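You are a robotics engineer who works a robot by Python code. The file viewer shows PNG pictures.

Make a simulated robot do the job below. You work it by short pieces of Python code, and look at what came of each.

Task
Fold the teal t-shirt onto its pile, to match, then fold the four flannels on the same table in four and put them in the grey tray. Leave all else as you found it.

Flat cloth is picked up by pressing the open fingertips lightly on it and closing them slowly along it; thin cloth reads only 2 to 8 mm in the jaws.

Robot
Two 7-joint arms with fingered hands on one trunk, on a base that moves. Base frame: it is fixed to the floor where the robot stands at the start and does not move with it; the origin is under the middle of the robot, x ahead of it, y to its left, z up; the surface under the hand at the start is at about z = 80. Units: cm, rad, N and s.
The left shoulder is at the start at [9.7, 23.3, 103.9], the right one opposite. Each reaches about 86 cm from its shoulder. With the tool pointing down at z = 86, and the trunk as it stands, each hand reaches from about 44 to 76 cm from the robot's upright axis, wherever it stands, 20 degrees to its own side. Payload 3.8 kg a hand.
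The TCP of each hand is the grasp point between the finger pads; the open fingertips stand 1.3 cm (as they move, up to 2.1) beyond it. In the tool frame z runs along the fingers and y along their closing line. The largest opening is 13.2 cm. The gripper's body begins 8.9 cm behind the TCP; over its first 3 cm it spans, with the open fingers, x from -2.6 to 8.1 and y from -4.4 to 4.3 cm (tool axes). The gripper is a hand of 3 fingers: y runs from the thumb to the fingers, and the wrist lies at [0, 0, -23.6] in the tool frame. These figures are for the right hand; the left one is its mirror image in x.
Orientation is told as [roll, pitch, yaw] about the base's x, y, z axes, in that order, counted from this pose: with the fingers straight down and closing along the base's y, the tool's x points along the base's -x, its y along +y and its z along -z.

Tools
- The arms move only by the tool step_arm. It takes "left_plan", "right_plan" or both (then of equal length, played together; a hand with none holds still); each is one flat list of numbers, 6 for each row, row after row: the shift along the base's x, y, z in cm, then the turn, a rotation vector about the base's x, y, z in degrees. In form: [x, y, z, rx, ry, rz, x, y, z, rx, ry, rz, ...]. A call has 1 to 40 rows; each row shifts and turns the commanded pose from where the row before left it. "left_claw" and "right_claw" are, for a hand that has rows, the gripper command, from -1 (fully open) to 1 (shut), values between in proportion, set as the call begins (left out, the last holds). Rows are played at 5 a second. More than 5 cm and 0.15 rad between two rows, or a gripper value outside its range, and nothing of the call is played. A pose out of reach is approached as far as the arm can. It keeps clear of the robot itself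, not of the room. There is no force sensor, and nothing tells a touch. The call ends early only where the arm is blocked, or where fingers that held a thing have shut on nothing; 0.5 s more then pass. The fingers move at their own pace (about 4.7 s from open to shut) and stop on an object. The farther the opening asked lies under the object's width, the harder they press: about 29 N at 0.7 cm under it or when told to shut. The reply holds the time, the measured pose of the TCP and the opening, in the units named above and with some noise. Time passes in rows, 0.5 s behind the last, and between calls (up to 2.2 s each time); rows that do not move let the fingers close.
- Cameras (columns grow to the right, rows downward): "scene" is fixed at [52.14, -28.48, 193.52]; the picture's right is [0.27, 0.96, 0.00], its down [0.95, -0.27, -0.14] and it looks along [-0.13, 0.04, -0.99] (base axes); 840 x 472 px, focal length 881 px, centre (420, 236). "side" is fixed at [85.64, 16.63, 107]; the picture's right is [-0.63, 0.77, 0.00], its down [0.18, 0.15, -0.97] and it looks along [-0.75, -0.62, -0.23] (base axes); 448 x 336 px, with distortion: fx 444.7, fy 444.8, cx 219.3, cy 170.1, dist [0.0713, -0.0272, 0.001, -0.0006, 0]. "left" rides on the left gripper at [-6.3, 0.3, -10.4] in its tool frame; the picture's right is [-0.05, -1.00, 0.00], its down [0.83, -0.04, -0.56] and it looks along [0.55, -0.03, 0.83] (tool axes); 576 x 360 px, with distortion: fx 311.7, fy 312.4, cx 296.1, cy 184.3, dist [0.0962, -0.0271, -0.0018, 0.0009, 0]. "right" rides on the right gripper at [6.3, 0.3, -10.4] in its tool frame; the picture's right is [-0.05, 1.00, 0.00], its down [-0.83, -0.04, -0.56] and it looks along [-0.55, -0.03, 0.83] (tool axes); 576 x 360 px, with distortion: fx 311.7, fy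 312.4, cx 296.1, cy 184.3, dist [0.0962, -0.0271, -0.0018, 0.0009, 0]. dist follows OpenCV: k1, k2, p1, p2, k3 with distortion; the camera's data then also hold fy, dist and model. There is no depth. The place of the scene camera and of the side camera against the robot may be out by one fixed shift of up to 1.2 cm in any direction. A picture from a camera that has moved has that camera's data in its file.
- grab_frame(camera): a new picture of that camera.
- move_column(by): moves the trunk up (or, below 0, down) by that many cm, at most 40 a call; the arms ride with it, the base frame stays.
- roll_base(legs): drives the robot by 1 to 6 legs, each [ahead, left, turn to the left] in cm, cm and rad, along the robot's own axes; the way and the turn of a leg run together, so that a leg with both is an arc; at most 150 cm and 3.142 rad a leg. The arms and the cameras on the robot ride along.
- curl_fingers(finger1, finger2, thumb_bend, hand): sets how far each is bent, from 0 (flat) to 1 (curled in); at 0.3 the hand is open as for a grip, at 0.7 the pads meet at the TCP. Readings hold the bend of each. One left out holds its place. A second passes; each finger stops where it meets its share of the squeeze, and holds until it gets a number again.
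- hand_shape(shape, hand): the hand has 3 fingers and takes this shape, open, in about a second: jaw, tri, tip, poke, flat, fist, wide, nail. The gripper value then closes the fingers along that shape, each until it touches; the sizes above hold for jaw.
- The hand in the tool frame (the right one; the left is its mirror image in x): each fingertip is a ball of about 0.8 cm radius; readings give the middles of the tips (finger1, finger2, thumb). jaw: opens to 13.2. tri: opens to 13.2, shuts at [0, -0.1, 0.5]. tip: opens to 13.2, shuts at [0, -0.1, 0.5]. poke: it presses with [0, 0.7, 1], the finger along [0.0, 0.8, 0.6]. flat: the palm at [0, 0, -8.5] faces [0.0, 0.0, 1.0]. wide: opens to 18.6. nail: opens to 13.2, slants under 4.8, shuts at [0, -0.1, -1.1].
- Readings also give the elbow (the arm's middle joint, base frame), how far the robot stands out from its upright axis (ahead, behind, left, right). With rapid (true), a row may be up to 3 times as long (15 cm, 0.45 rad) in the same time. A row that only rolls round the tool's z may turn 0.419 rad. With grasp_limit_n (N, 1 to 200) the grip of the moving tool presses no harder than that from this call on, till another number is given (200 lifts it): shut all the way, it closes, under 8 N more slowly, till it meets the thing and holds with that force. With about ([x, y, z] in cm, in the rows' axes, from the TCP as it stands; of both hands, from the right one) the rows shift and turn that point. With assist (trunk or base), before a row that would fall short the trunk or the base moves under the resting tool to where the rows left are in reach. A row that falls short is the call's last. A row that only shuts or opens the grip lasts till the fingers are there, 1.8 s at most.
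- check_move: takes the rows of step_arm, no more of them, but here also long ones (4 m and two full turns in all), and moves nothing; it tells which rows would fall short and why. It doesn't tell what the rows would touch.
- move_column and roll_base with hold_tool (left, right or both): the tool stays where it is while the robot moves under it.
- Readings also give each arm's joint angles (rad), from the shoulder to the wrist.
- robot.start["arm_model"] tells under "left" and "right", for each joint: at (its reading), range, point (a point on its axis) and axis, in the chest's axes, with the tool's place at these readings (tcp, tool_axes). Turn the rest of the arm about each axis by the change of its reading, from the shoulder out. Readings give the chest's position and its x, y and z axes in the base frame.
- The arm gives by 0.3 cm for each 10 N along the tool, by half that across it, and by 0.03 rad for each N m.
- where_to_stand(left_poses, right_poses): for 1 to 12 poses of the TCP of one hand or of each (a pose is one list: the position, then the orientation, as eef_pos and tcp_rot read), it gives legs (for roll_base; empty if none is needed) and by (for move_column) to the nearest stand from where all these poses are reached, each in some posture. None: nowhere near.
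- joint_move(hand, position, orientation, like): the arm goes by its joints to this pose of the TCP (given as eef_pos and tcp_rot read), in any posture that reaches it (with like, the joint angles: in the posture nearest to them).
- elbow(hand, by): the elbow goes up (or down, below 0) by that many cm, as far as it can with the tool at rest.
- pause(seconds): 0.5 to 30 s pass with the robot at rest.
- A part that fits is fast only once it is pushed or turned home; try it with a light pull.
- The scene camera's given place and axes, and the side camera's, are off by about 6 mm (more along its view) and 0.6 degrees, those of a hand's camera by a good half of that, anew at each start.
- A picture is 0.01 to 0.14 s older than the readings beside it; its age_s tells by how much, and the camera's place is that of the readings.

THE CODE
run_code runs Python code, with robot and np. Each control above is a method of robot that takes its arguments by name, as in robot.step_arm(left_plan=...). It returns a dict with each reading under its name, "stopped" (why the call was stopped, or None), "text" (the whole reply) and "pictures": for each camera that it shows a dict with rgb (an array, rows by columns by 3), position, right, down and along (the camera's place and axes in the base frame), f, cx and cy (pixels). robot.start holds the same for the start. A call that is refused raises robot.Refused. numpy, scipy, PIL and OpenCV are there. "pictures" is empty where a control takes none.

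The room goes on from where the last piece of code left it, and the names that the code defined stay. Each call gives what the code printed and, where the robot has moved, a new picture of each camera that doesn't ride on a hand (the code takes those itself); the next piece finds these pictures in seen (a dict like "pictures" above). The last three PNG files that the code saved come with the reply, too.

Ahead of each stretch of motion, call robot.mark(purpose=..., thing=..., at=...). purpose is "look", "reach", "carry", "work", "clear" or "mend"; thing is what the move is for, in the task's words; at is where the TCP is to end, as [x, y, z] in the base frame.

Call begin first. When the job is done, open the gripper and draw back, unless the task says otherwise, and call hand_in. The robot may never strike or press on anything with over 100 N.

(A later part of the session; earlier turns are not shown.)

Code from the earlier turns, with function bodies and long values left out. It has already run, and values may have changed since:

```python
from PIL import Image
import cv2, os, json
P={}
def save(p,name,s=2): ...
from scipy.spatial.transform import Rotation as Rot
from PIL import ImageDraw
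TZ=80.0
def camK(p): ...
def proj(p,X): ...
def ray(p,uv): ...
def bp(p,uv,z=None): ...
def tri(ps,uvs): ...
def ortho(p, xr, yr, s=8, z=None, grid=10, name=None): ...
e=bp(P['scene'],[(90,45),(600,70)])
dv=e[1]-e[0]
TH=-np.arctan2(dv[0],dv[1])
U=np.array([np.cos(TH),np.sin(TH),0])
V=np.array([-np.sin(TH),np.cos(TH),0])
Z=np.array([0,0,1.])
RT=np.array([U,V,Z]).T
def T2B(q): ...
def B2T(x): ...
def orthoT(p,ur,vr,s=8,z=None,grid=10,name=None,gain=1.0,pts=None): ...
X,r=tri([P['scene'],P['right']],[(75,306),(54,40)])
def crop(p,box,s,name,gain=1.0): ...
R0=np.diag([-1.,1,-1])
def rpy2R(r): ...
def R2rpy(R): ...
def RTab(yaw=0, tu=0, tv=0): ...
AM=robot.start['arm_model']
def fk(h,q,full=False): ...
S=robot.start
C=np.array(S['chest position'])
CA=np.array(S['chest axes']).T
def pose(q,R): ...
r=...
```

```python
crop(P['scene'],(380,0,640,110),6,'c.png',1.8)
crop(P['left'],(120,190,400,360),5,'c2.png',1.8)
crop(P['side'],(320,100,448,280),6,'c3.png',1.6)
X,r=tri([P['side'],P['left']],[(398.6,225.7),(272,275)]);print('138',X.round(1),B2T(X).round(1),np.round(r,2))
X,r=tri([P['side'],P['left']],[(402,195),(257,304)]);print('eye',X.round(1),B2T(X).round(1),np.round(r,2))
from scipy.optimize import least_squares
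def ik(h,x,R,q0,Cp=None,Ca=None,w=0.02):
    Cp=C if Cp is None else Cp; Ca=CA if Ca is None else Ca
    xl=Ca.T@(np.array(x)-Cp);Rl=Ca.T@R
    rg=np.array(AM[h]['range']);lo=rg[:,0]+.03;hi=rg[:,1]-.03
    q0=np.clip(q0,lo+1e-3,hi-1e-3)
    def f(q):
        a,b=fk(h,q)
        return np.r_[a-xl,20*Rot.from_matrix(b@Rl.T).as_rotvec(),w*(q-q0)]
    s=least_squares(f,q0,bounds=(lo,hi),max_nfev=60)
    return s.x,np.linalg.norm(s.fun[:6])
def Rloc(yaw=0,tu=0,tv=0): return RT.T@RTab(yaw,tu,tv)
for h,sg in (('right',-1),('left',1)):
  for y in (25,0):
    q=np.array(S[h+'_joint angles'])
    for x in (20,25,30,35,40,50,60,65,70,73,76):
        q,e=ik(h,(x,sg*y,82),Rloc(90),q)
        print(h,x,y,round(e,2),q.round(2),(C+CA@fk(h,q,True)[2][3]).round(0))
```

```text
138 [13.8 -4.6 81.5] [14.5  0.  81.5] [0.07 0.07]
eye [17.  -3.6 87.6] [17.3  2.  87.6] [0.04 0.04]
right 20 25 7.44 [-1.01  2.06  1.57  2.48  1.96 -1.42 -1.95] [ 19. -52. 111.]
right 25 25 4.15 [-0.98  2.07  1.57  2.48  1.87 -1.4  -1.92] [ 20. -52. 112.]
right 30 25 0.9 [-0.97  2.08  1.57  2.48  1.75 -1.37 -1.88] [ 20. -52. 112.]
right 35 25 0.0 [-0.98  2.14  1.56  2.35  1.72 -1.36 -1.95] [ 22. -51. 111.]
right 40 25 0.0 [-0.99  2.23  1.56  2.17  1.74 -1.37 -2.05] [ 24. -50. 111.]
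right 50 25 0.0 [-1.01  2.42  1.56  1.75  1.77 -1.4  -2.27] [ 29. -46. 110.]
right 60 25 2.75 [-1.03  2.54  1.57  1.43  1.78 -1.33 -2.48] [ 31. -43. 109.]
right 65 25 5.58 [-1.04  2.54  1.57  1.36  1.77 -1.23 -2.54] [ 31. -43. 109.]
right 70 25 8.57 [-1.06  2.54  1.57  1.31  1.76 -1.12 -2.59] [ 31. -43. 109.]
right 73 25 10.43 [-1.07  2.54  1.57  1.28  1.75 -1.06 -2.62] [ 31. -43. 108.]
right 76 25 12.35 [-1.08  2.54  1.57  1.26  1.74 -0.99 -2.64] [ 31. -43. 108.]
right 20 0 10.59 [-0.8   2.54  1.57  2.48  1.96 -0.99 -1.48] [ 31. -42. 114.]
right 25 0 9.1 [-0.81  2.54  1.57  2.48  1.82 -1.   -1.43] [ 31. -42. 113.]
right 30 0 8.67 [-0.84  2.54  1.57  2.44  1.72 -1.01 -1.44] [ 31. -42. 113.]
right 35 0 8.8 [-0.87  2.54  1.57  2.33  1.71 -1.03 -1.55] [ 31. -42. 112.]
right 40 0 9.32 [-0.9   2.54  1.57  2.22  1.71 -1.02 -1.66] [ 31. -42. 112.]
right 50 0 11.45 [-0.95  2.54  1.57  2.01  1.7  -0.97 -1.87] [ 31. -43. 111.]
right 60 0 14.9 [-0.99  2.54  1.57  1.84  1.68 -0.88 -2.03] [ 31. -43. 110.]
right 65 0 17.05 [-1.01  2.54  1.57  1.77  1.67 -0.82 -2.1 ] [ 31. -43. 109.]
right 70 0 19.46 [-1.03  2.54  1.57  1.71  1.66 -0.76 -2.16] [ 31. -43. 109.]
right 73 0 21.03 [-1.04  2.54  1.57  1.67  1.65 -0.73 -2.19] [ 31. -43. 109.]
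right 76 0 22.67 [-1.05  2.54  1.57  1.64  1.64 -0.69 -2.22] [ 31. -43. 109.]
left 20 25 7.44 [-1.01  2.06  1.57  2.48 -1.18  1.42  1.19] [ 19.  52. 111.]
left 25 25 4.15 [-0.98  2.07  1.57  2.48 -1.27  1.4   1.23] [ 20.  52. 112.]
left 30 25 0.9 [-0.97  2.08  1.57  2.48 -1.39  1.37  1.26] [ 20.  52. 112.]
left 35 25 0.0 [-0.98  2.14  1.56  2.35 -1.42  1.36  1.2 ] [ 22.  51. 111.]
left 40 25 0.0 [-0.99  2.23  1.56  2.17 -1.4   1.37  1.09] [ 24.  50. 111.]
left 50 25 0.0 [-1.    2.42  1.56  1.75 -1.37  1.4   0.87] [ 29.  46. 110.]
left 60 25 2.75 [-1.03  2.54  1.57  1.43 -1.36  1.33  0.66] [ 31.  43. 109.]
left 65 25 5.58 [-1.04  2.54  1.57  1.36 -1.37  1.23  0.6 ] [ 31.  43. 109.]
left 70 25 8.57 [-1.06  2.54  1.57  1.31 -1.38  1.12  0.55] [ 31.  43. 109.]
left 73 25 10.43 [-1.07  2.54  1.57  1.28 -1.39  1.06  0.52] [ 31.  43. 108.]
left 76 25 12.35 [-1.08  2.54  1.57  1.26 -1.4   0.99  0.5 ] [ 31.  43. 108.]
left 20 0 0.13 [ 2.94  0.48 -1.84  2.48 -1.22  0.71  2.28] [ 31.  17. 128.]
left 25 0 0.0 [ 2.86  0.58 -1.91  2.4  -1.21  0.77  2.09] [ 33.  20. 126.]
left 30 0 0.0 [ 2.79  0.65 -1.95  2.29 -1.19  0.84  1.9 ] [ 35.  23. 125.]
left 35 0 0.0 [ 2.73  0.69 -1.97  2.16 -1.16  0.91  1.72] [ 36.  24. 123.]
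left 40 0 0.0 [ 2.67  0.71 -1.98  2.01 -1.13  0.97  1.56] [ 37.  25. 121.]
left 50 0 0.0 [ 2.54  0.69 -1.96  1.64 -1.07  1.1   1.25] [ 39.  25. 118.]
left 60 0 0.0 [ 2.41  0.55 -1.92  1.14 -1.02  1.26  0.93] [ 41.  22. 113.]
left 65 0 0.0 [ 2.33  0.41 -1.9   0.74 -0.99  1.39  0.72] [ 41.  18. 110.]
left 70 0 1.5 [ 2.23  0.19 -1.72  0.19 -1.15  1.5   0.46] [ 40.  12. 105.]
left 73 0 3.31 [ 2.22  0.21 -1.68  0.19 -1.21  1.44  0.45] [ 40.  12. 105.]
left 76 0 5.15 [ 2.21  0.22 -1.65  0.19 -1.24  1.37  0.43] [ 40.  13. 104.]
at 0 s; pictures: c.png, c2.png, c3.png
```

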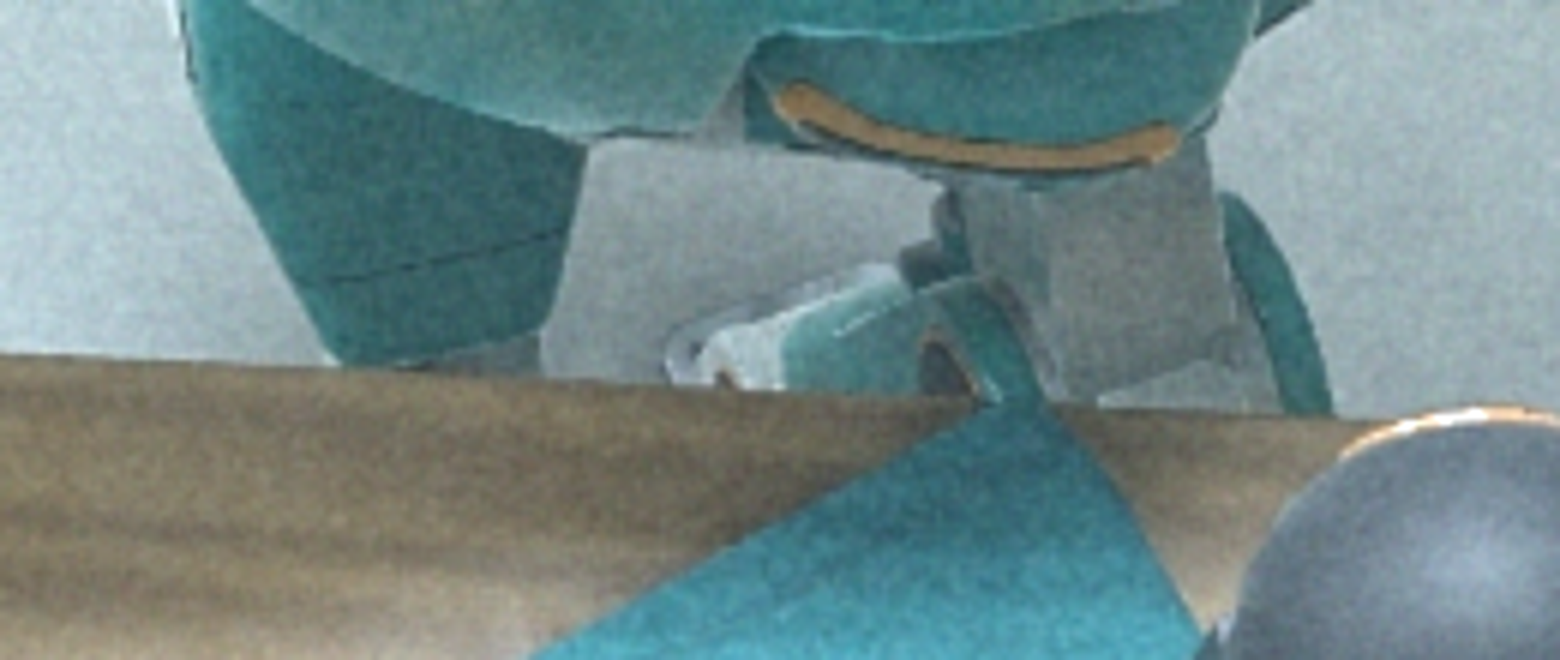

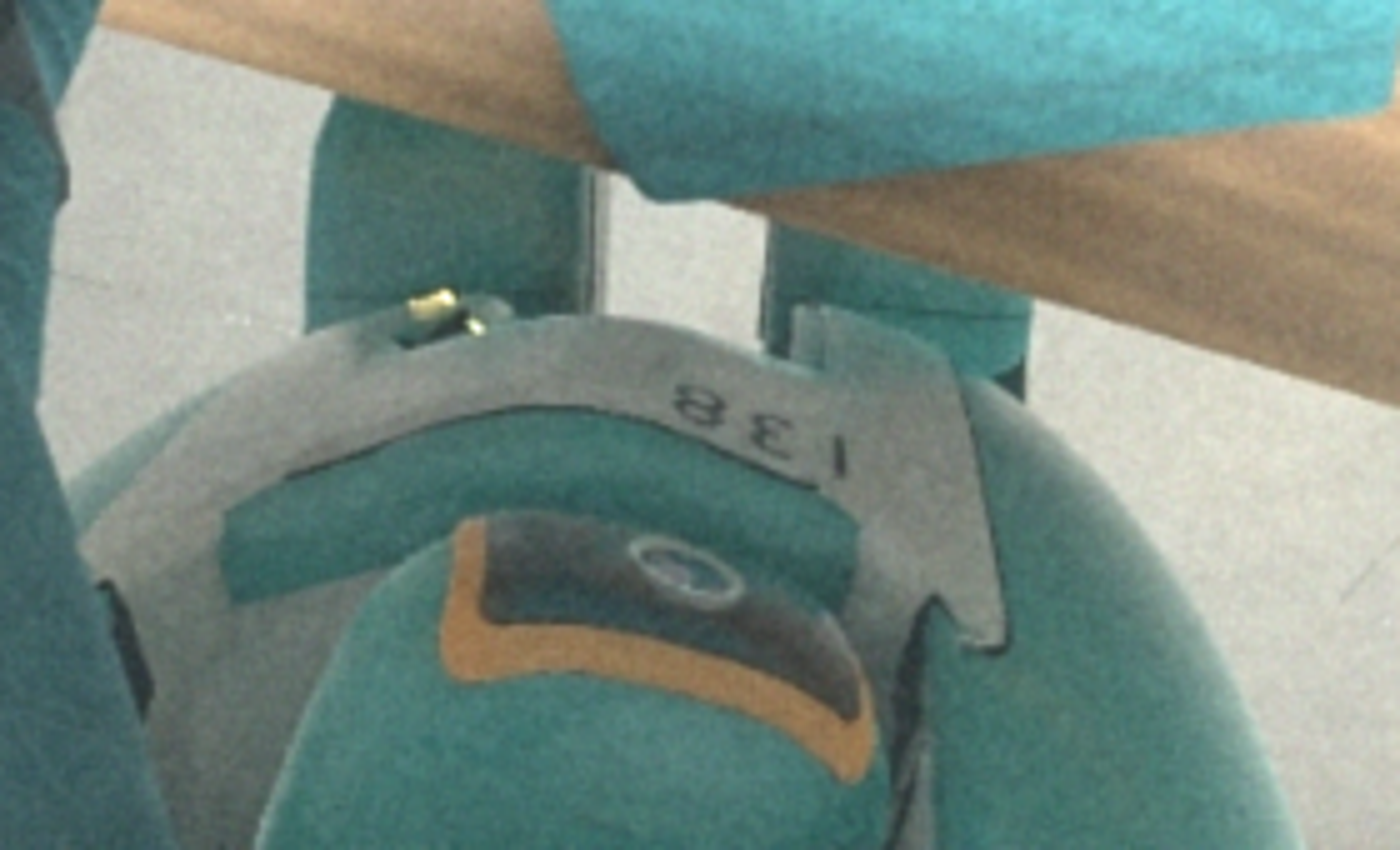

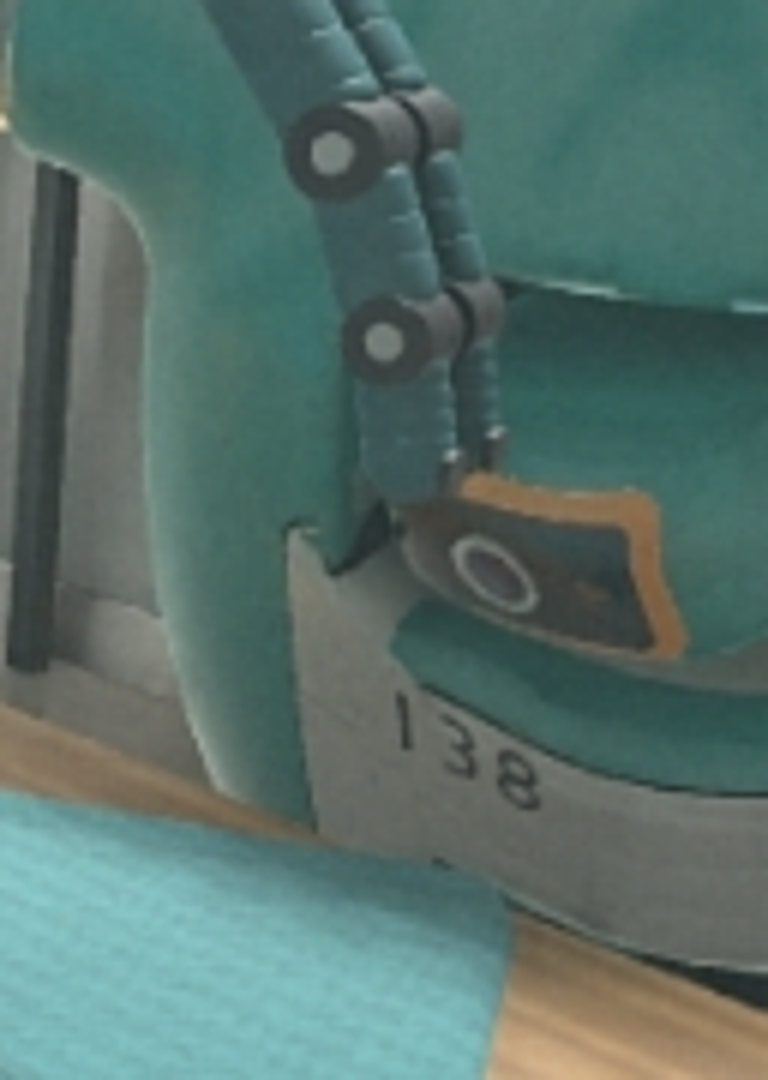

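```python
qL=np.array(S['left_joint angles'])
def margin(h,q):
    rg=np.array(AM[h]['range']);return np.minimum(q-rg[:,0],rg[:,1]-q).min()
for h,sg in (('left',1),('right',-1)):
  for y in (35,25,12,-5):
    for xs in ((45,35,30,25,20),(55,65,68,71)):
      q=qL.copy()
      for x in xs:
        q,e=ik(h,(x,sg*y,82),Rloc(90),q)
        print(h,x,y,round(e,2),q.round(2),(C+CA@fk(h,q,True)[2][3]).round(0))
```

```text
left 45 35 0.0 [ 1.96  1.75 -1.45  2.06 -1.4   1.39  0.75] [ 21.  53. 110.]
left 35 35 0.0 [ 1.95  2.01 -1.47  2.41 -1.4   1.34  0.83] [ 13.  54. 112.]
left 30 35 0.64 [ 0.69  2.54 -0.5   2.48 -1.01  0.76  0.53] [ 11.  44. 126.]
left 25 35 3.59 [ 0.79  2.54 -0.66  2.48 -0.91  0.84  0.37] [ 10.  45. 126.]
left 20 35 6.37 [ 0.99  2.54 -0.93  2.48 -0.87  0.94  0.2 ] [  6.  46. 125.]
left 55 35 0.0 [ 1.95  1.48 -1.4   1.64 -1.41  1.47  0.59] [ 29.  49. 108.]
left 65 35 0.0 [ 2.    1.17 -1.41  1.06 -1.42  1.53  0.34] [ 36.  42. 106.]
left 68 35 0.0 [ 2.02  1.03 -1.42  0.8  -1.43  1.55  0.22] [ 38.  39. 106.]
left 71 35 0.03 [ 2.06  0.73 -1.45  0.19 -1.42  1.59 -0.09] [ 42.  29. 105.]
left 45 25 0.0 [ 1.98  1.51 -1.38  2.13 -1.43  1.44  1.07] [ 28.  49. 109.]
left 35 25 0.0 [ 1.54  1.63 -0.85  2.48 -1.43  1.53  1.28] [ 24.  53. 106.]
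left 30 25 2.73 [ 1.03  1.28 -0.17  2.48 -1.39  1.98  1.35] [24. 51. 94.]
left 25 25 5.94 [ 0.94  1.3  -0.08  2.48 -1.27  1.98  1.35] [22. 52. 94.]
left 20 25 7.44 [-1.01  2.06  1.57  2.48 -1.18  1.42  1.19] [ 19.  52. 111.]
left 55 25 0.0 [ 1.99  1.3  -1.38  1.7  -1.44  1.49  0.85] [ 33.  45. 108.]
left 65 25 0.0 [ 2.03  1.03 -1.39  1.15 -1.45  1.54  0.57] [ 38.  38. 106.]
left 68 25 0.0 [ 2.05  0.92 -1.4   0.91 -1.45  1.56  0.44] [ 40.  35. 106.]
left 71 25 0.0 [ 2.07  0.75 -1.41  0.55 -1.46  1.58  0.26] [ 41.  30. 105.]
left 45 12 0.0 [ 2.05  1.12 -1.35  2.06 -1.46  1.5   1.39] [ 37.  41. 108.]
left 35 12 0.0 [ 2.06  1.17 -1.33  2.41 -1.45  1.47  1.7 ] [ 36.  42. 108.]
left 30 12 1.28 [ 1.58  0.87 -0.75  2.48 -1.48  1.98  1.9 ] [37. 38. 94.]
left 25 12 4.06 [ 1.65  0.78 -0.83  2.48 -1.37  1.98  2.06] [39. 35. 94.]
left 20 12 6.57 [ 1.72  0.62 -0.94  2.48 -1.29  1.98  2.28] [40. 29. 94.]
left 55 12 0.0 [ 2.06  1.   -1.38  1.64 -1.46  1.52  1.1 ] [ 39.  37. 107.]
left 65 12 0.0 [ 2.09  0.77 -1.39  1.07 -1.47  1.55  0.76] [ 41.  30. 106.]
left 68 12 0.0 [ 2.11  0.66 -1.4   0.81 -1.47  1.57  0.61] [ 42.  27. 105.]
left 71 12 0.0 [ 2.15  0.38 -1.41  0.21 -1.47  1.59  0.29] [ 42.  18. 105.]
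left 45 -5 0.0 [ 2.18  0.61 -1.4   1.71 -1.45  1.49  1.56] [ 42.  25. 108.]
left 35 -5 0.0 [ 2.21  0.6  -1.39  2.02 -1.45  1.47  1.9 ] [ 42.  24. 108.]
left 30 -5 0.0 [ 2.23  0.55 -1.38  2.15 -1.45  1.45  2.07] [ 42.  22. 109.]
left 25 -5 0.0 [ 2.27  0.48 -1.37  2.25 -1.45  1.44  2.26] [ 41.  20. 109.]
left 20 -5 0.0 [ 2.31  0.37 -1.35  2.32 -1.45  1.42  2.45] [ 41.  16. 110.]
left 55 -5 0.0 [ 2.18  0.52 -1.42  1.27 -1.44  1.52  1.22] [ 42.  22. 107.]
left 65 -5 0.0 [ 2.22  0.17 -1.42  0.35 -1.44  1.58  0.65] [ 40.  11. 105.]
left 68 -5 1.61 [ 2.23  0.11 -1.48  0.19 -1.39  1.52  0.55] [ 39.   9. 105.]
left 71 -5 3.36 [ 2.22  0.13 -1.53  0.19 -1.35  1.45  0.53] [ 39.  10. 105.]
right 45 35 0.0 [ 1.96  1.75 -1.45  2.06 -1.4   1.39  0.74] [ 21. -53. 110.]
right 35 35 0.0 [ 1.95  2.01 -1.47  2.41 -1.4   1.34  0.83] [ 13. -54. 112.]
right 30 35 0.64 [ 0.69  2.54 -0.5   2.48 -1.01  0.76  0.53] [ 11. -44. 126.]
right 25 35 3.59 [ 0.8   2.54 -0.66  2.48 -0.91  0.84  0.37] [ 10. -45. 126.]
right 20 35 6.37 [ 0.99  2.54 -0.93  2.48 -0.87  0.94  0.2 ] [  6. -46. 125.]
right 55 35 0.0 [ 1.95  1.48 -1.4   1.64 -1.41  1.47  0.59] [ 29. -49. 108.]
right 65 35 0.0 [ 2.    1.17 -1.41  1.06 -1.42  1.53  0.34] [ 36. -42. 106.]
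right 68 35 0.0 [ 2.02  1.03 -1.42  0.8  -1.43  1.55  0.22] [ 38. -39. 106.]
right 71 35 0.03 [ 2.06  0.73 -1.45  0.19 -1.43  1.59 -0.09] [ 42. -29. 105.]
right 45 25 0.0 [ 1.98  1.51 -1.38  2.13 -1.43  1.44  1.07] [ 28. -49. 109.]
right 35 25 0.0 [ 1.54  1.63 -0.86  2.48 -1.43  1.53  1.27] [ 24. -53. 106.]
right 30 25 2.73 [ 1.03  1.28 -0.17  2.48 -1.39  1.98  1.35] [ 24. -51.  94.]
right 25 25 5.94 [ 0.94  1.3  -0.08  2.48 -1.26  1.98  1.35] [ 22. -52.  94.]
right 20 25 7.44 [-1.01  2.06  1.57  2.48 -1.18  1.42  1.19] [ 19. -52. 111.]
right 55 25 0.0 [ 1.99  1.3  -1.38  1.7  -1.44  1.49  0.85] [ 33. -45. 108.]
right 65 25 0.0 [ 2.03  1.03 -1.39  1.15 -1.45  1.54  0.57] [ 38. -38. 106.]
right 68 25 0.0 [ 2.05  0.92 -1.4   0.91 -1.45  1.56  0.44] [ 40. -35. 106.]
right 71 25 0.0 [ 2.07  0.75 -1.41  0.55 -1.46  1.58  0.26] [ 41. -30. 105.]
right 45 12 0.0 [ 2.05  1.12 -1.35  2.06 -1.46  1.5   1.39] [ 37. -41. 108.]
right 35 12 0.0 [ 2.06  1.17 -1.33  2.41 -1.45  1.47  1.7 ] [ 36. -42. 108.]
right 30 12 1.28 [ 1.58  0.87 -0.75  2.48 -1.48  1.98  1.9 ] [ 37. -38.  94.]
right 25 12 4.06 [ 1.65  0.78 -0.83  2.48 -1.37  1.98  2.06] [ 39. -35.  94.]
right 20 12 6.56 [ 1.72  0.62 -0.94  2.48 -1.29  1.98  2.28] [ 40. -29.  94.]
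right 55 12 0.0 [ 2.06  1.   -1.38  1.64 -1.46  1.52  1.1 ] [ 39. -37. 107.]
right 65 12 0.0 [ 2.09  0.77 -1.39  1.07 -1.47  1.55  0.76] [ 41. -30. 106.]
right 68 12 0.0 [ 2.11  0.66 -1.4   0.81 -1.47  1.57  0.61] [ 42. -27. 105.]
right 71 12 0.0 [ 2.15  0.38 -1.41  0.2  -1.47  1.6   0.29] [ 42. -18. 105.]
right 45 -5 0.0 [ 2.18  0.61 -1.4   1.71 -1.45  1.49  1.56] [ 42. -25. 108.]
right 35 -5 0.0 [ 2.21  0.6  -1.39  2.02 -1.45  1.47  1.9 ] [ 42. -24. 108.]
right 30 -5 0.0 [ 2.23  0.55 -1.38  2.15 -1.45  1.45  2.07] [ 42. -22. 109.]
right 25 -5 0.0 [ 2.27  0.48 -1.37  2.25 -1.45  1.44  2.26] [ 41. -20. 109.]
right 20 -5 0.0 [ 2.31  0.37 -1.35  2.32 -1.45  1.42  2.45] [ 41. -16. 110.]
right 55 -5 0.0 [ 2.18  0.52 -1.42  1.27 -1.44  1.52  1.22] [ 42. -22. 107.]
right 65 -5 0.0 [ 2.22  0.17 -1.42  0.35 -1.44  1.58  0.65] [ 40. -11. 105.]
right 68 -5 1.61 [ 2.23  0.11 -1.47  0.19 -1.4   1.52  0.55] [ 39.  -9. 105.]
right 71 -5 3.36 [ 2.22  0.13 -1.5   0.19 -1.38  1.45  0.53] [ 39. -10. 105.]
at 0 s; pictures: none, as the robot has not moved
```

```python
print('floor legs',B2T(bp(P['side'],np.array([(1135,740),(1073,716),(737,587),(670,555)])/3.5,z=0)).round(0))
ST={'r':robot.start}
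CMD={}
def upd(r):
    if 'left_eef_pos' in r: ST['r']=r
    if r.get('stopped'): print('STOPPED:',r['stopped'])
    return r
def meas(h):
    r=ST['r'];return B2T(r[h+'_eef_pos']),rpy2R(r[h+'_tcp_rot'])
def sync(hs=('left','right')):
    for h in hs: CMD[h]=meas(h)
def basepose():
    x,y,a=ST['r']['robot x, y, heading'];q=B2T([x,y,0]);return q[0],q[1],np.degrees(a-TH)
def show():
    r=ST['r']
    for h in ('left','right'):
        p,R=meas(h);Rl=RT.T@R
        print(h,p.round(2),'cmd',CMD[h][0].round(2) if h in CMD else None,'z',Rl[:,2].round(2),'y',Rl[:,1].round(2),'w',r[h+'_gripper_width'],'q',np.round(r[h+'_joint angles'],2))
    print('base',np.round(basepose(),1),'t',r['time_s'],'chest',r['chest position'])
def leg_to(u,v,hd,frm=None):
    u0,v0,h0=basepose() if frm is None else frm
    a=np.radians(h0);w=np.radians(hd-h0)
    d=np.array([[np.cos(a),np.sin(a)],[-np.sin(a),np.cos(a)]])@np.array([u-u0,v-v0])
    if abs(w)>1e-4:
        M=np.array([[np.sin(w),-(1-np.cos(w))],[1-np.cos(w),np.sin(w)]])/w
        d=np.linalg.solve(M,d)
    return [float(d[0]),float(d[1]),float(w)]
def drive(u,v,hd=0,**k):
    r=upd(robot.roll_base(legs=[leg_to(u,v,hd)],**k));sync();return r
def mark(purpose,thing,q): robot.mark(purpose=purpose,thing=thing,at=[float(round(a,1)) for a in T2B(q)])
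def grab(c): 
    p=robot.grab_frame(camera=c)['pictures'][c];P[c]=p;return p
P0=dict(P)
mark('reach','teal t-shirt',(23,4,82))
r=drive(-14,-20.5,0)
print(r['text'])
show()
grab('right');grab('left');grab('scene')
P1=dict(P)
save(P['right'],'right.png');save(P['left'],'left.png')
orthoT(P['right'],(15,100),(-100,-40),s=12,z=84.5,name='o2.png',gain=1.3,grid=5)
```

```text
floor legs [[-160. -186.    0.]
 [-160. -206.    0.]
 [-162. -357.    0.]
 [-168. -410.    0.]]
time_s: 2.3
left_eef_pos: [12.48, -31.99, 95.49]
left_tcp_rot: [-0.002, 0.002, -0.325]
left_gripper_width: 13.2
left_shape: jaw
left_bend: [0.3, 0.3, 0.3]
left_fingertips: [[-1.22, 7.36, 0.5], [1.15, 7.35, 0.53], [-0.05, -7.54, 0.45]]
left_joint angles: [2.368, 0.593, -1.155, 1.82, -1.22, 1.709, 0.223]
left_elbow: [25.38, -5.62, 114.0]
right_eef_pos: [-0.65, -72.13, 102.73]
right_tcp_rot: [0.002, -0.002, -0.309]
right_gripper_width: 13.2
right_shape: jaw
right_bend: [0.3, 0.3, 0.3]
right_fingertips: [[1.18, 7.39, 0.44], [-1.18, 7.35, 0.45], [0.03, -7.48, 0.43]]
right_joint angles: [-0.997, 1.782, 2.023, 1.693, 1.915, -2.005, -1.251]
right_elbow: [-27.31, -69.69, 112.79]
trunk travel left (down, up): [-32.8, 15.4]
robot x, y, heading: [-20.15, -14.34, -0.321]
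stands out: [47.0, 28.0, 31.0, 61.0]
chest position: [-15.25, -16.06, 102.77]
chest axes: [[0.8162, -0.2683, -0.5117], [0.3119, 0.9501, -0.0007], [0.4864, -0.1591, 0.8592]]
left [ 22.08 -26.3   95.49] cmd [ 22.08 -26.3   95.49] z [-0. -0. -1.] y [-0.  1. -0.] w 13.2 q [ 2.37  0.59 -1.16  1.82 -1.22  1.71  0.22]
right [ 22.51 -68.53 102.73] cmd [ 22.51 -68.53 102.73] z [ 0.  0. -1.] y [-0.02  1.    0.  ] w 13.2 q [-1.    1.78  2.02  1.69  1.92 -2.   -1.25]
base [-14.5 -20.    0.3] t 2.3 chest [-15.25, -16.06, 102.77]
at 2 s; pictures: scene, side, right.png, left.png, o2.png
```

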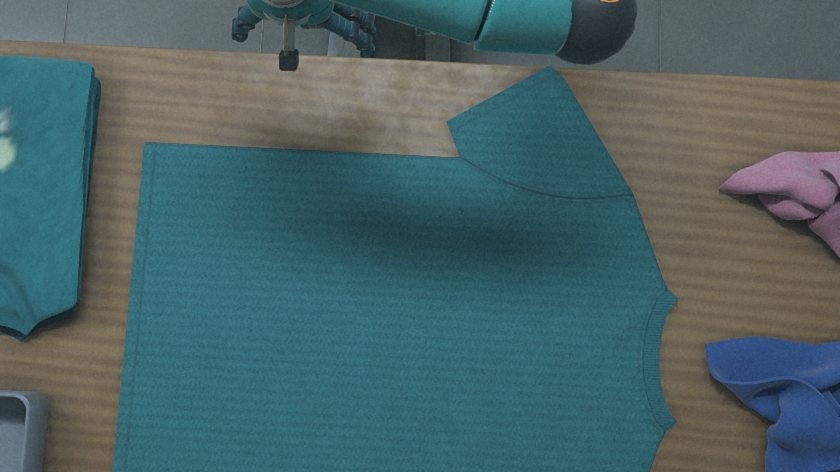

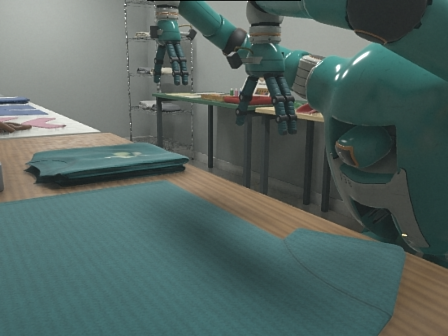

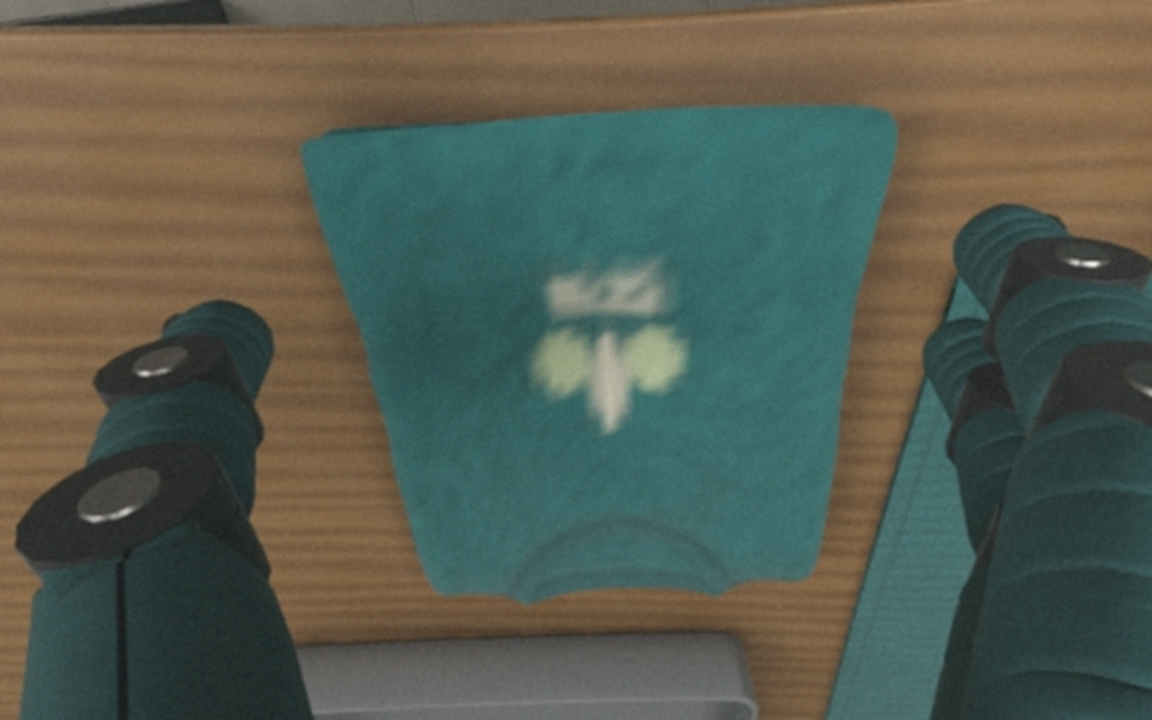

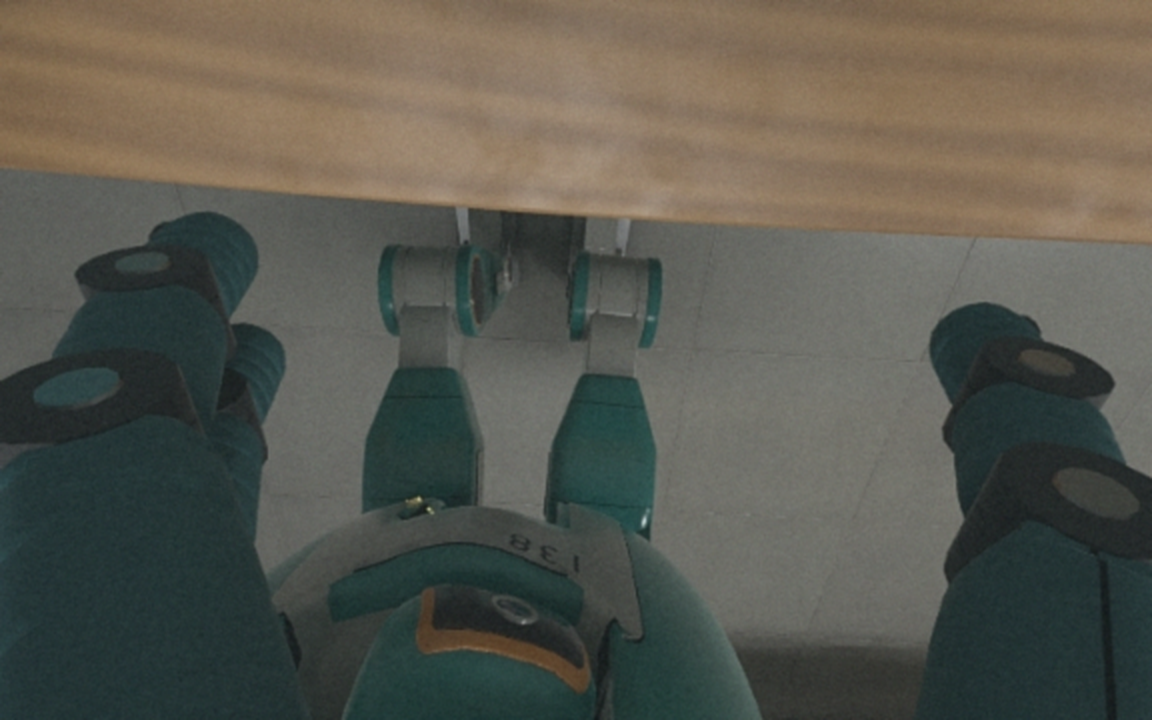

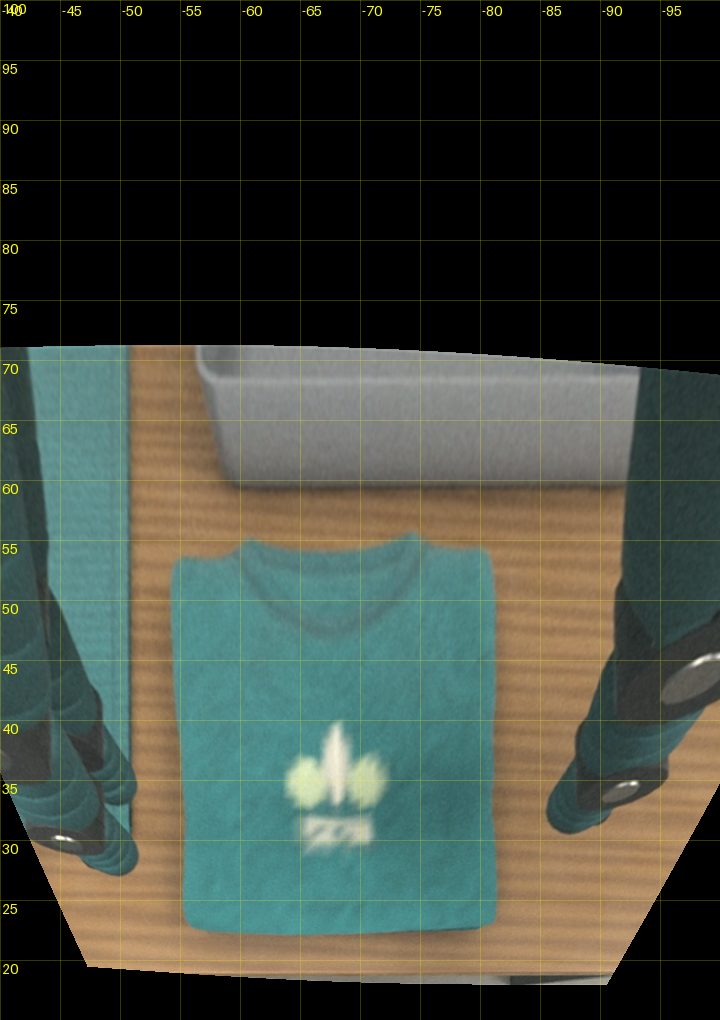

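```python
for z in (79.5,80,80.5,81,81.5):
    a=B2T(bp(P0['right'],[(141,50),(141,150),(140.5,245)],z))
    b=B2T(bp(P1['right'],[(461,200),(440,275),(416,352)],z))
    c=B2T(bp(P0['left'],[(10,160),(200,212.5),(400,271)],z))
    d=B2T(bp(P1['left'],[(10,85),(296,107),(500,119)],z))
    e=B2T(bp(P1['right'],[(150,13),(300,10),(400,5)],z))
    print(z,'hem',a[:,1].round(2),b[:,1].round(2),'edge',c[:,0].round(2),d[:,0].round(2),e[:,0].round(2))
orthoT([P1['scene']],(10,80),(-70,50),s=13,z=80.5,name='o1.png',gain=1.4,grid=5)
```

```text
79.5 hem [-48.89 -48.88 -48.66] [-47.48 -47.09 -47.25] edge [18.87 18.81 18.64] [19.   18.78 18.41] [19.26 19.31 19.36]
80 hem [-48.7  -48.69 -48.47] [-47.79 -47.4  -47.56] edge [19.32 19.26 19.09] [19.18 18.97 18.6 ] [19.22 19.27 19.32]
80.5 hem [-48.51 -48.5  -48.29] [-48.1  -47.72 -47.88] edge [19.77 19.71 19.55] [19.35 19.15 18.79] [19.17 19.22 19.27]
81 hem [-48.32 -48.31 -48.1 ] [-48.41 -48.03 -48.19] edge [20.21 20.16 20.  ] [19.53 19.33 18.98] [19.12 19.17 19.22]
81.5 hem [-48.13 -48.13 -47.92] [-48.72 -48.35 -48.5 ] edge [20.66 20.6  20.45] [19.71 19.51 19.17] [19.08 19.13 19.17]
at 2 s; pictures: o1.png
```

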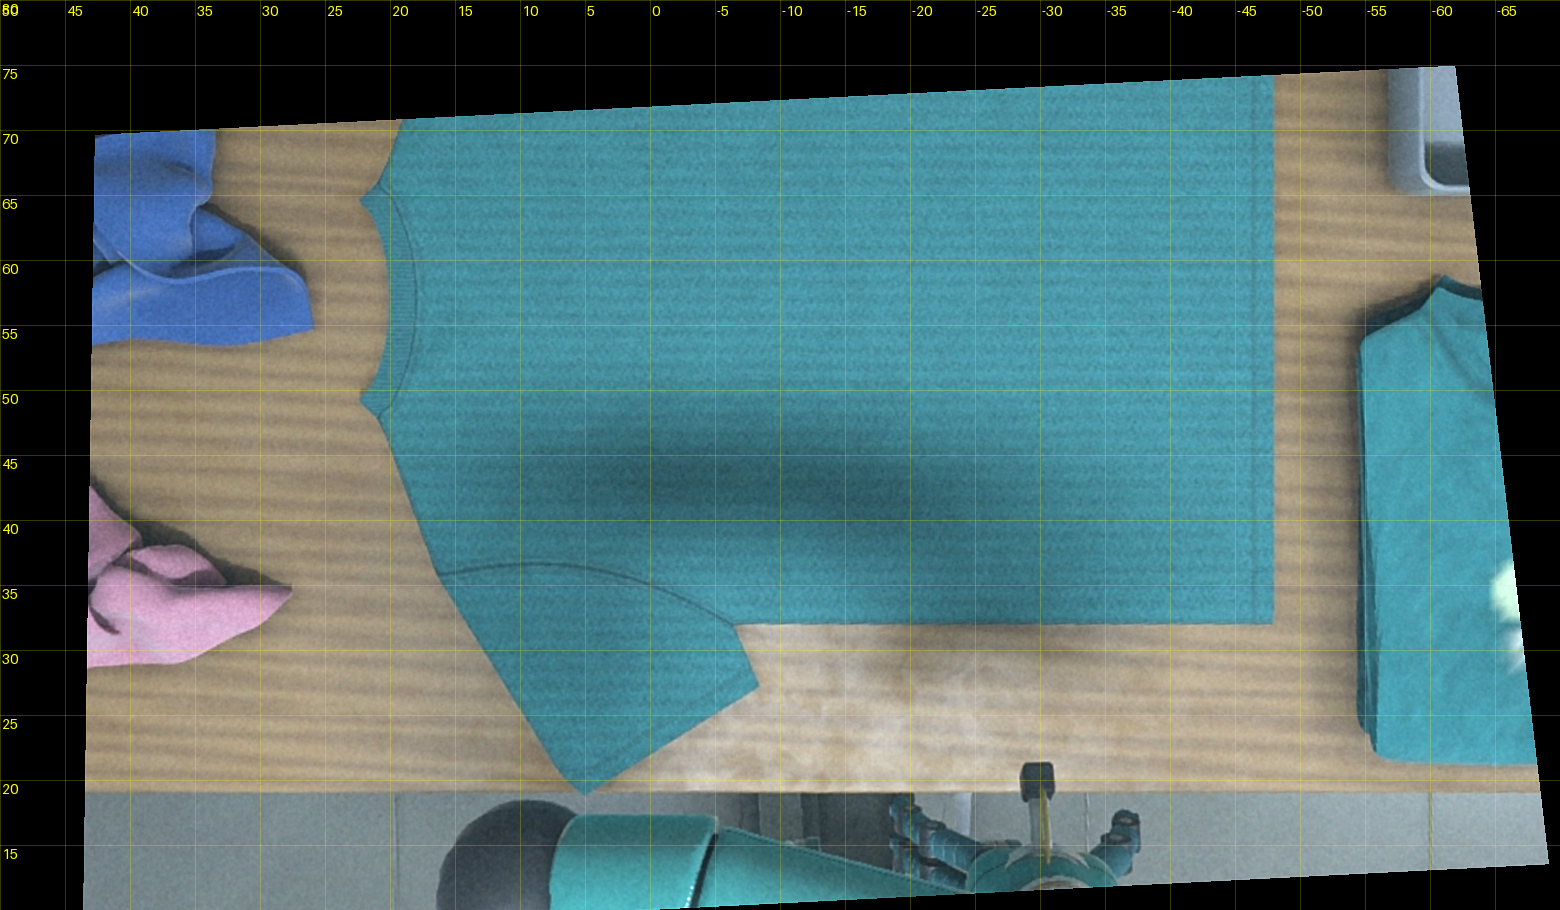

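```python
from scipy.interpolate import PchipInterpolator, CubicSpline
from scipy.spatial.transform import Slerp
def claw(w): return float(np.clip(1-2*w/13.2,-1,1))
def resample(wps,speed=2.5,rspeed=7.0,n=None,ease=True):
    """wps: dict hand -> list of (pos,R) of equal length, start pose (CMD) is put in front. Smooth path through them."""
    hs=list(wps);K=len(wps[hs[0]])
    full={h:[CMD[h]]+[(np.array(p,float),R) for p,R in wps[h]] for h in hs}
    for h in hs:
        for i in range(1,K+1):
            if full[h][i][1] is None: full[h][i]=(full[h][i][0],full[h][i-1][1])
    seg=np.zeros(K)
    for h in hs:
        for i in range(K):
            d=np.linalg.norm(full[h][i+1][0]-full[h][i][0])/speed
            a=np.degrees(Rot.from_matrix(full[h][i+1][1]@full[h][i][1].T).magnitude())/rspeed
            seg[i]=max(seg[i],d,a,1e-3)
    s=np.r_[0,np.cumsum(seg)]
    if n is None: n=int(np.ceil(s[-1]*1.06+(2 if ease else 0)))
    w=np.ones(n)
    if ease and n>=5: w[0]=w[-1]=.35;w[1]=w[-2]=.75
    t=np.cumsum(w)/w.sum()*s[-1];t[-1]=s[-1]
    out={}
    for h in hs:
        f=PchipInterpolator(s,np.array([p for p,R in full[h]]))
        sl=Slerp(s,Rot.from_matrix(np.array([R for p,R in full[h]])))
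        out[h]=[(f(x),sl(min(x,s[-1])).as_matrix()) for x in t]
    return out
def torows(h,poses,start=None):
    p0,R0_=CMD[h] if start is None else start;rows=[]
    for p,R in poses:
        rows+=list(T2B(p-p0))+list(Rot.from_matrix(R@R0_.T).as_rotvec(degrees=True));p0,R0_=p,R
    return [float(round(x,4)) for x in rows]
def play(tr,w=None,**k):
    hs=list(tr);n=len(tr[hs[0]]);i=0
    nch=int(np.ceil(n/40));sz=int(np.ceil(n/nch))
    while i<n:
        a=dict(k)
        for h in hs:
            a[h+'_plan']=torows(h,tr[h][i:i+sz])
            if w is not None:
                ww=w.get(h) if isinstance(w,dict) else w
                if ww is not None: a[h+'_claw']=claw(ww)
        r=upd(robot.step_arm(**a))
        if r.get('stopped'):
            print(r['text']);sync(hs);return r
        for h in hs: CMD[h]=tr[h][min(i+sz,n)-1]
        i+=sz
    return r
def wp(L,R):
    d={}
    for h,x in (('left',L),('right',R)):
        if x is not None: d[h]=[(q if isinstance(q,tuple) and len(q)==2 else (q,None)) for q in x]
    return d
def go(L=None,R=None,w=None,speed=2.5,rspeed=7.0,n=None,ease=True,**k):
    return play(resample(wp(L,R),speed,rspeed,n,ease),w,**k)
def chk(L=None,R=None,speed=4,rspeed=7.5):
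    tr=resample(wp(L,R),speed,rspeed,ease=False)
    n=len(list(tr.values())[0])
    if n>40: tr=resample(wp(L,R),n=40,ease=False)
    r=robot.check_move(**{h+'_plan':torows(h,tr[h]) for h in tr});print(r['text']);return r
R90=RTab(90)
chk(R=[((34,-45,88),R90),((34,-45,82),R90),((45,-45,92),R90),((55,-45,82),R90)])
chk(L=[((23,4,88),R90),((23,4,82),R90),((23,4,102),R90),((52,4,82),R90)])
```

```text
right hand would fall short: row 18, 19, 20, 21, 22 (row 18: joint 2 at its end (1 is at the shoulder); short by 2.4 cm and 0.0 rad; another posture of the arm reaches the last pose; with assist the robot looks for a place from which the rows are in reach)
right fingertips at the last pose, as now bent (base frame): [[30.2, -59.1, 81.5], [31.0, -56.8, 81.5], [44.7, -62.7, 81.6]]
every row is in reach
left fingertips at the last pose, as now bent (base frame): [[43.8, -9.4, 81.6], [43.1, -11.7, 81.6], [57.6, -15.3, 81.6]]
at 2 s; pictures: scene, side
```

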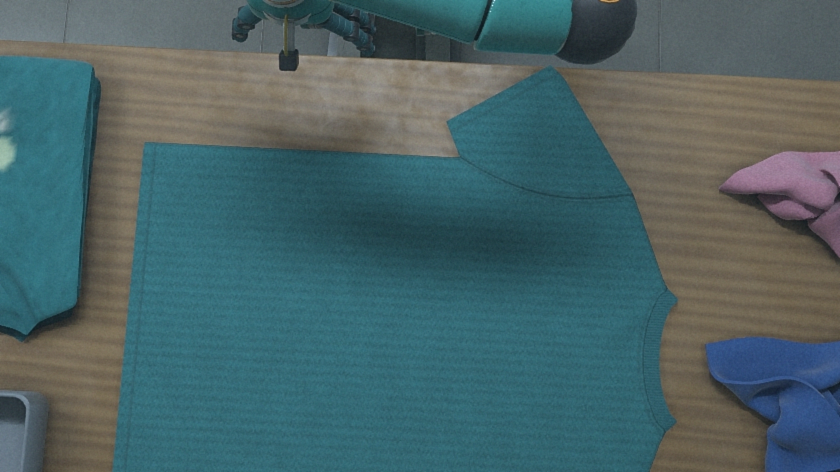

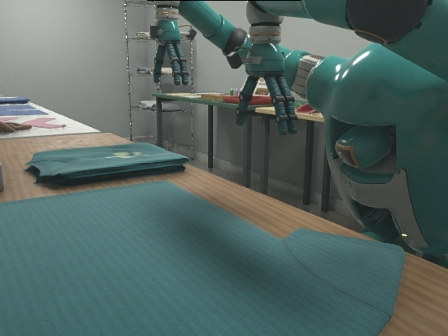

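```python
mark('reach','teal t-shirt, near sleeve',(23.3,4,85))
go(L=[((23.3,-3,91),RTab(80)),((23.3,4,85),R90)],w=4.5,speed=3.2)
mark('reach','teal t-shirt, near hem corner',(34,-45,95))
r=upd(robot.joint_move(hand='right',position=list(map(float,T2B((34,-45.5,95)))),orientation=list(map(float,R2rpy(R90))),like=[2.05,1.45,-1.4,2.0,-1.43,1.45,1.0]))
sync(['right']);show()
print(r['left_fingertips'],r['left_bend'])
grab('right');grab('left')
save(P['right'],'right.png');save(P['left'],'left.png')
```

```text
left [23.18  3.93 85.  ] cmd [23.3  4.  85. ] z [-0.  0. -1.] y [-1.  0.  0.] w 4.5 q [ 2.07  1.61 -1.35  2.38 -1.34  1.47  1.21]
right [ 33.93 -45.44  95.  ] cmd [ 33.93 -45.44  95.  ] z [-0.  0. -1.] y [-1.   -0.01  0.  ] w 13.2 q [ 2.26  1.48 -1.34  1.88 -1.22  1.71  0.94]
base [-14.5 -20.1   0.3] t 14.0 chest [-15.38, -16.14, 102.8]
[[-1.2, 2.94, 0.46], [1.22, 3.01, 0.58], [-0.11, -3.17, 0.46]] [0.56, 0.56, 0.56]
at 14 s; pictures: scene, side, right.png, left.png
```

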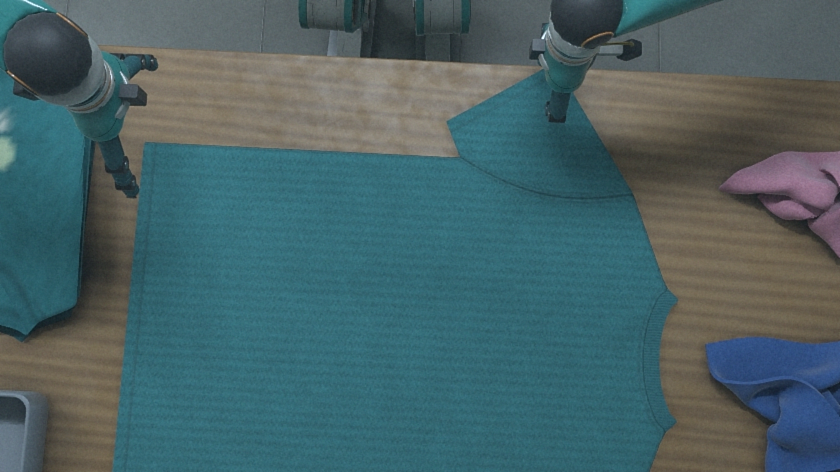

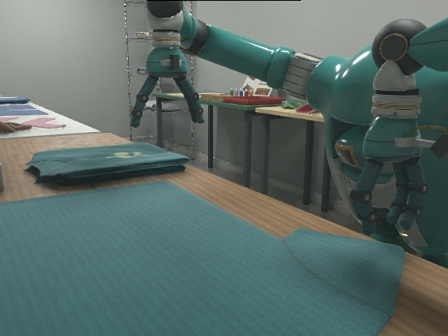

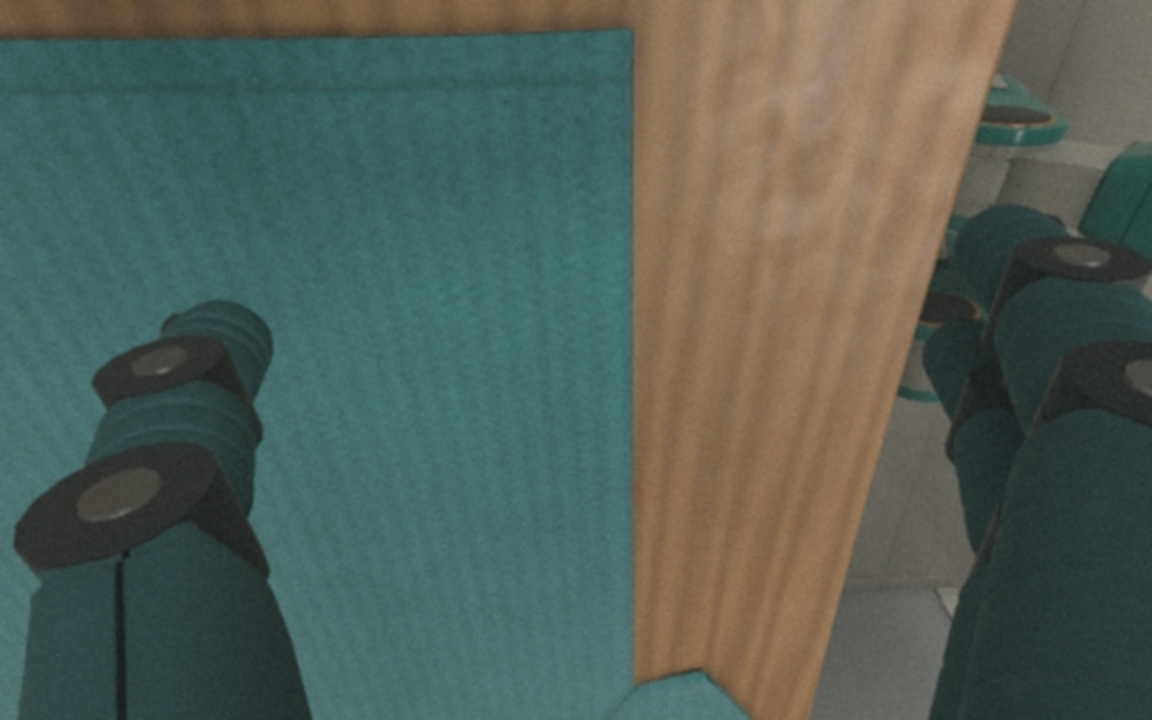

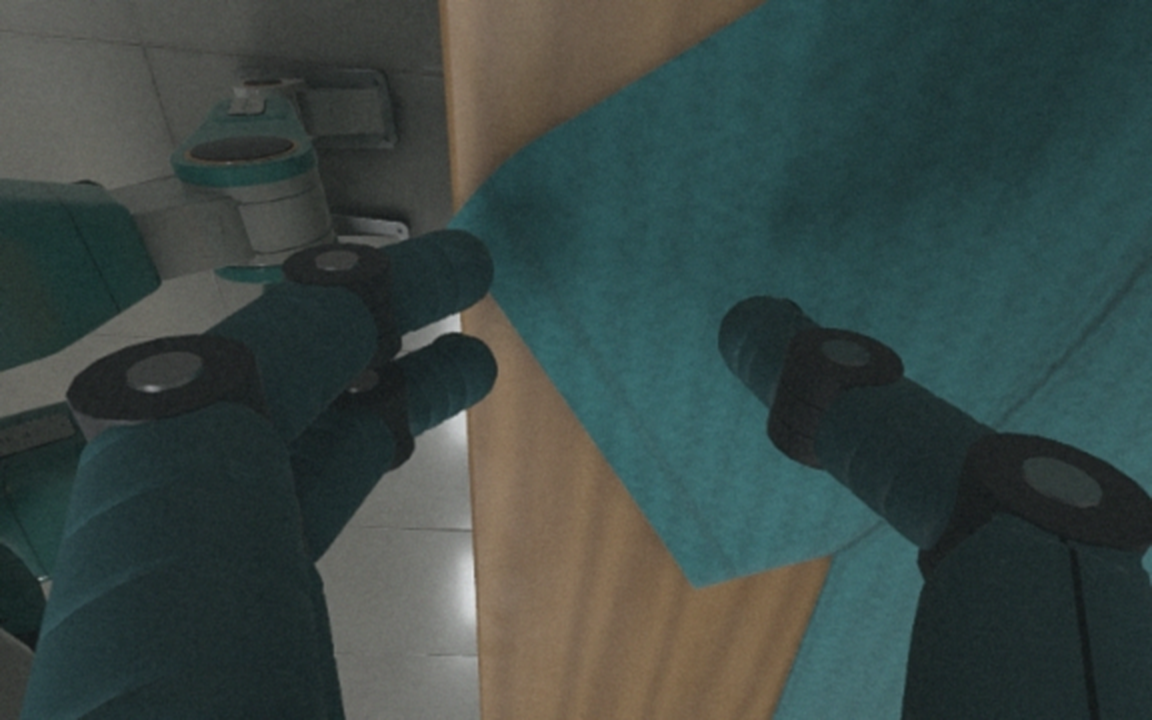

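```python
X,r=tri([P0['left'],P['left']],[(398.5,211),(348,294)]);print('sleeve corner',B2T(X).round(2),np.round(r,2))
X,r=tri([P0['left'],P['left']],[(406,168),(416,276.5)]);print('armpit',B2T(X).round(2),np.round(r,2))
X,r=tri([P0['left'],P['right']],[(398.5,211),(351,335)]);print('sleeve corner',B2T(X).round(2),np.round(r,2))
for z in (79.5,80,80.5):
    print(z,B2T(bp(P['right'],[(316.5,14.5),(317,200),(5,19.5)],z)).round(2).tolist(),B2T(bp(P['left'],[(348,294),(416,276.5),(222,20),(238,300)],z)).round(2).tolist())
    print(B2T(bp(P1['scene'],[(145,142.5),(447,121.5),(459,157)],z)).round(2).tolist())
def tipsT(h):
    p,R=meas(h);return p+B2T(np.array(ST['r'][h+'_fingertips'])@R.T)
print(tipsT('left'))
orthoT(P['left'],(14,36),(-10,14),s=36,z=80.1,name='o1.png',gain=1.5,grid=2,pts=tipsT('left'))
```

```text
sleeve corner [27.49 -8.97 80.69] [0.11 0.11]
armpit [32.02 -7.07 80.44] [0.1 0.1]
sleeve corner [27.63 -9.19 80.46] [0.31 0.31]
79.5 [[32.23, -48.93, 79.5], [32.31, -32.28, 79.5], [54.15, -49.19, 79.5]] [[27.89, -10.37, 79.5], [32.6, -8.02, 79.5], [19.64, 8.27, 79.5], [19.24, -11.55, 79.5]]
[[31.89, -48.15, 79.5], [26.99, -8.26, 79.5], [31.73, -6.45, 79.5]]
80 [[32.25, -48.98, 80.0], [32.33, -32.66, 80.0], [53.75, -49.24, 80.0]] [[27.74, -9.72, 80.0], [32.29, -7.44, 80.0], [19.74, 8.33, 80.0], [19.36, -10.87, 80.0]]
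[[32.0, -47.99, 80.0], [27.12, -8.27, 80.0], [31.85, -6.47, 80.0]]
80.5 [[32.28, -49.04, 80.5], [32.36, -33.04, 80.5], [53.36, -49.29, 80.5]] [[27.58, -9.07, 80.5], [31.98, -6.86, 80.5], [19.84, 8.4, 80.5], [19.47, -10.18, 80.5]]
[[32.12, -47.82, 80.5], [27.26, -8.28, 80.5], [31.97, -6.48, 80.5]]
[[20.24569215  5.1417541  84.55176365]
 [20.16708282  2.72200454 84.43204461]
 [26.3519468   4.03123312 84.52732371]]
at 14 s; pictures: o1.png
```

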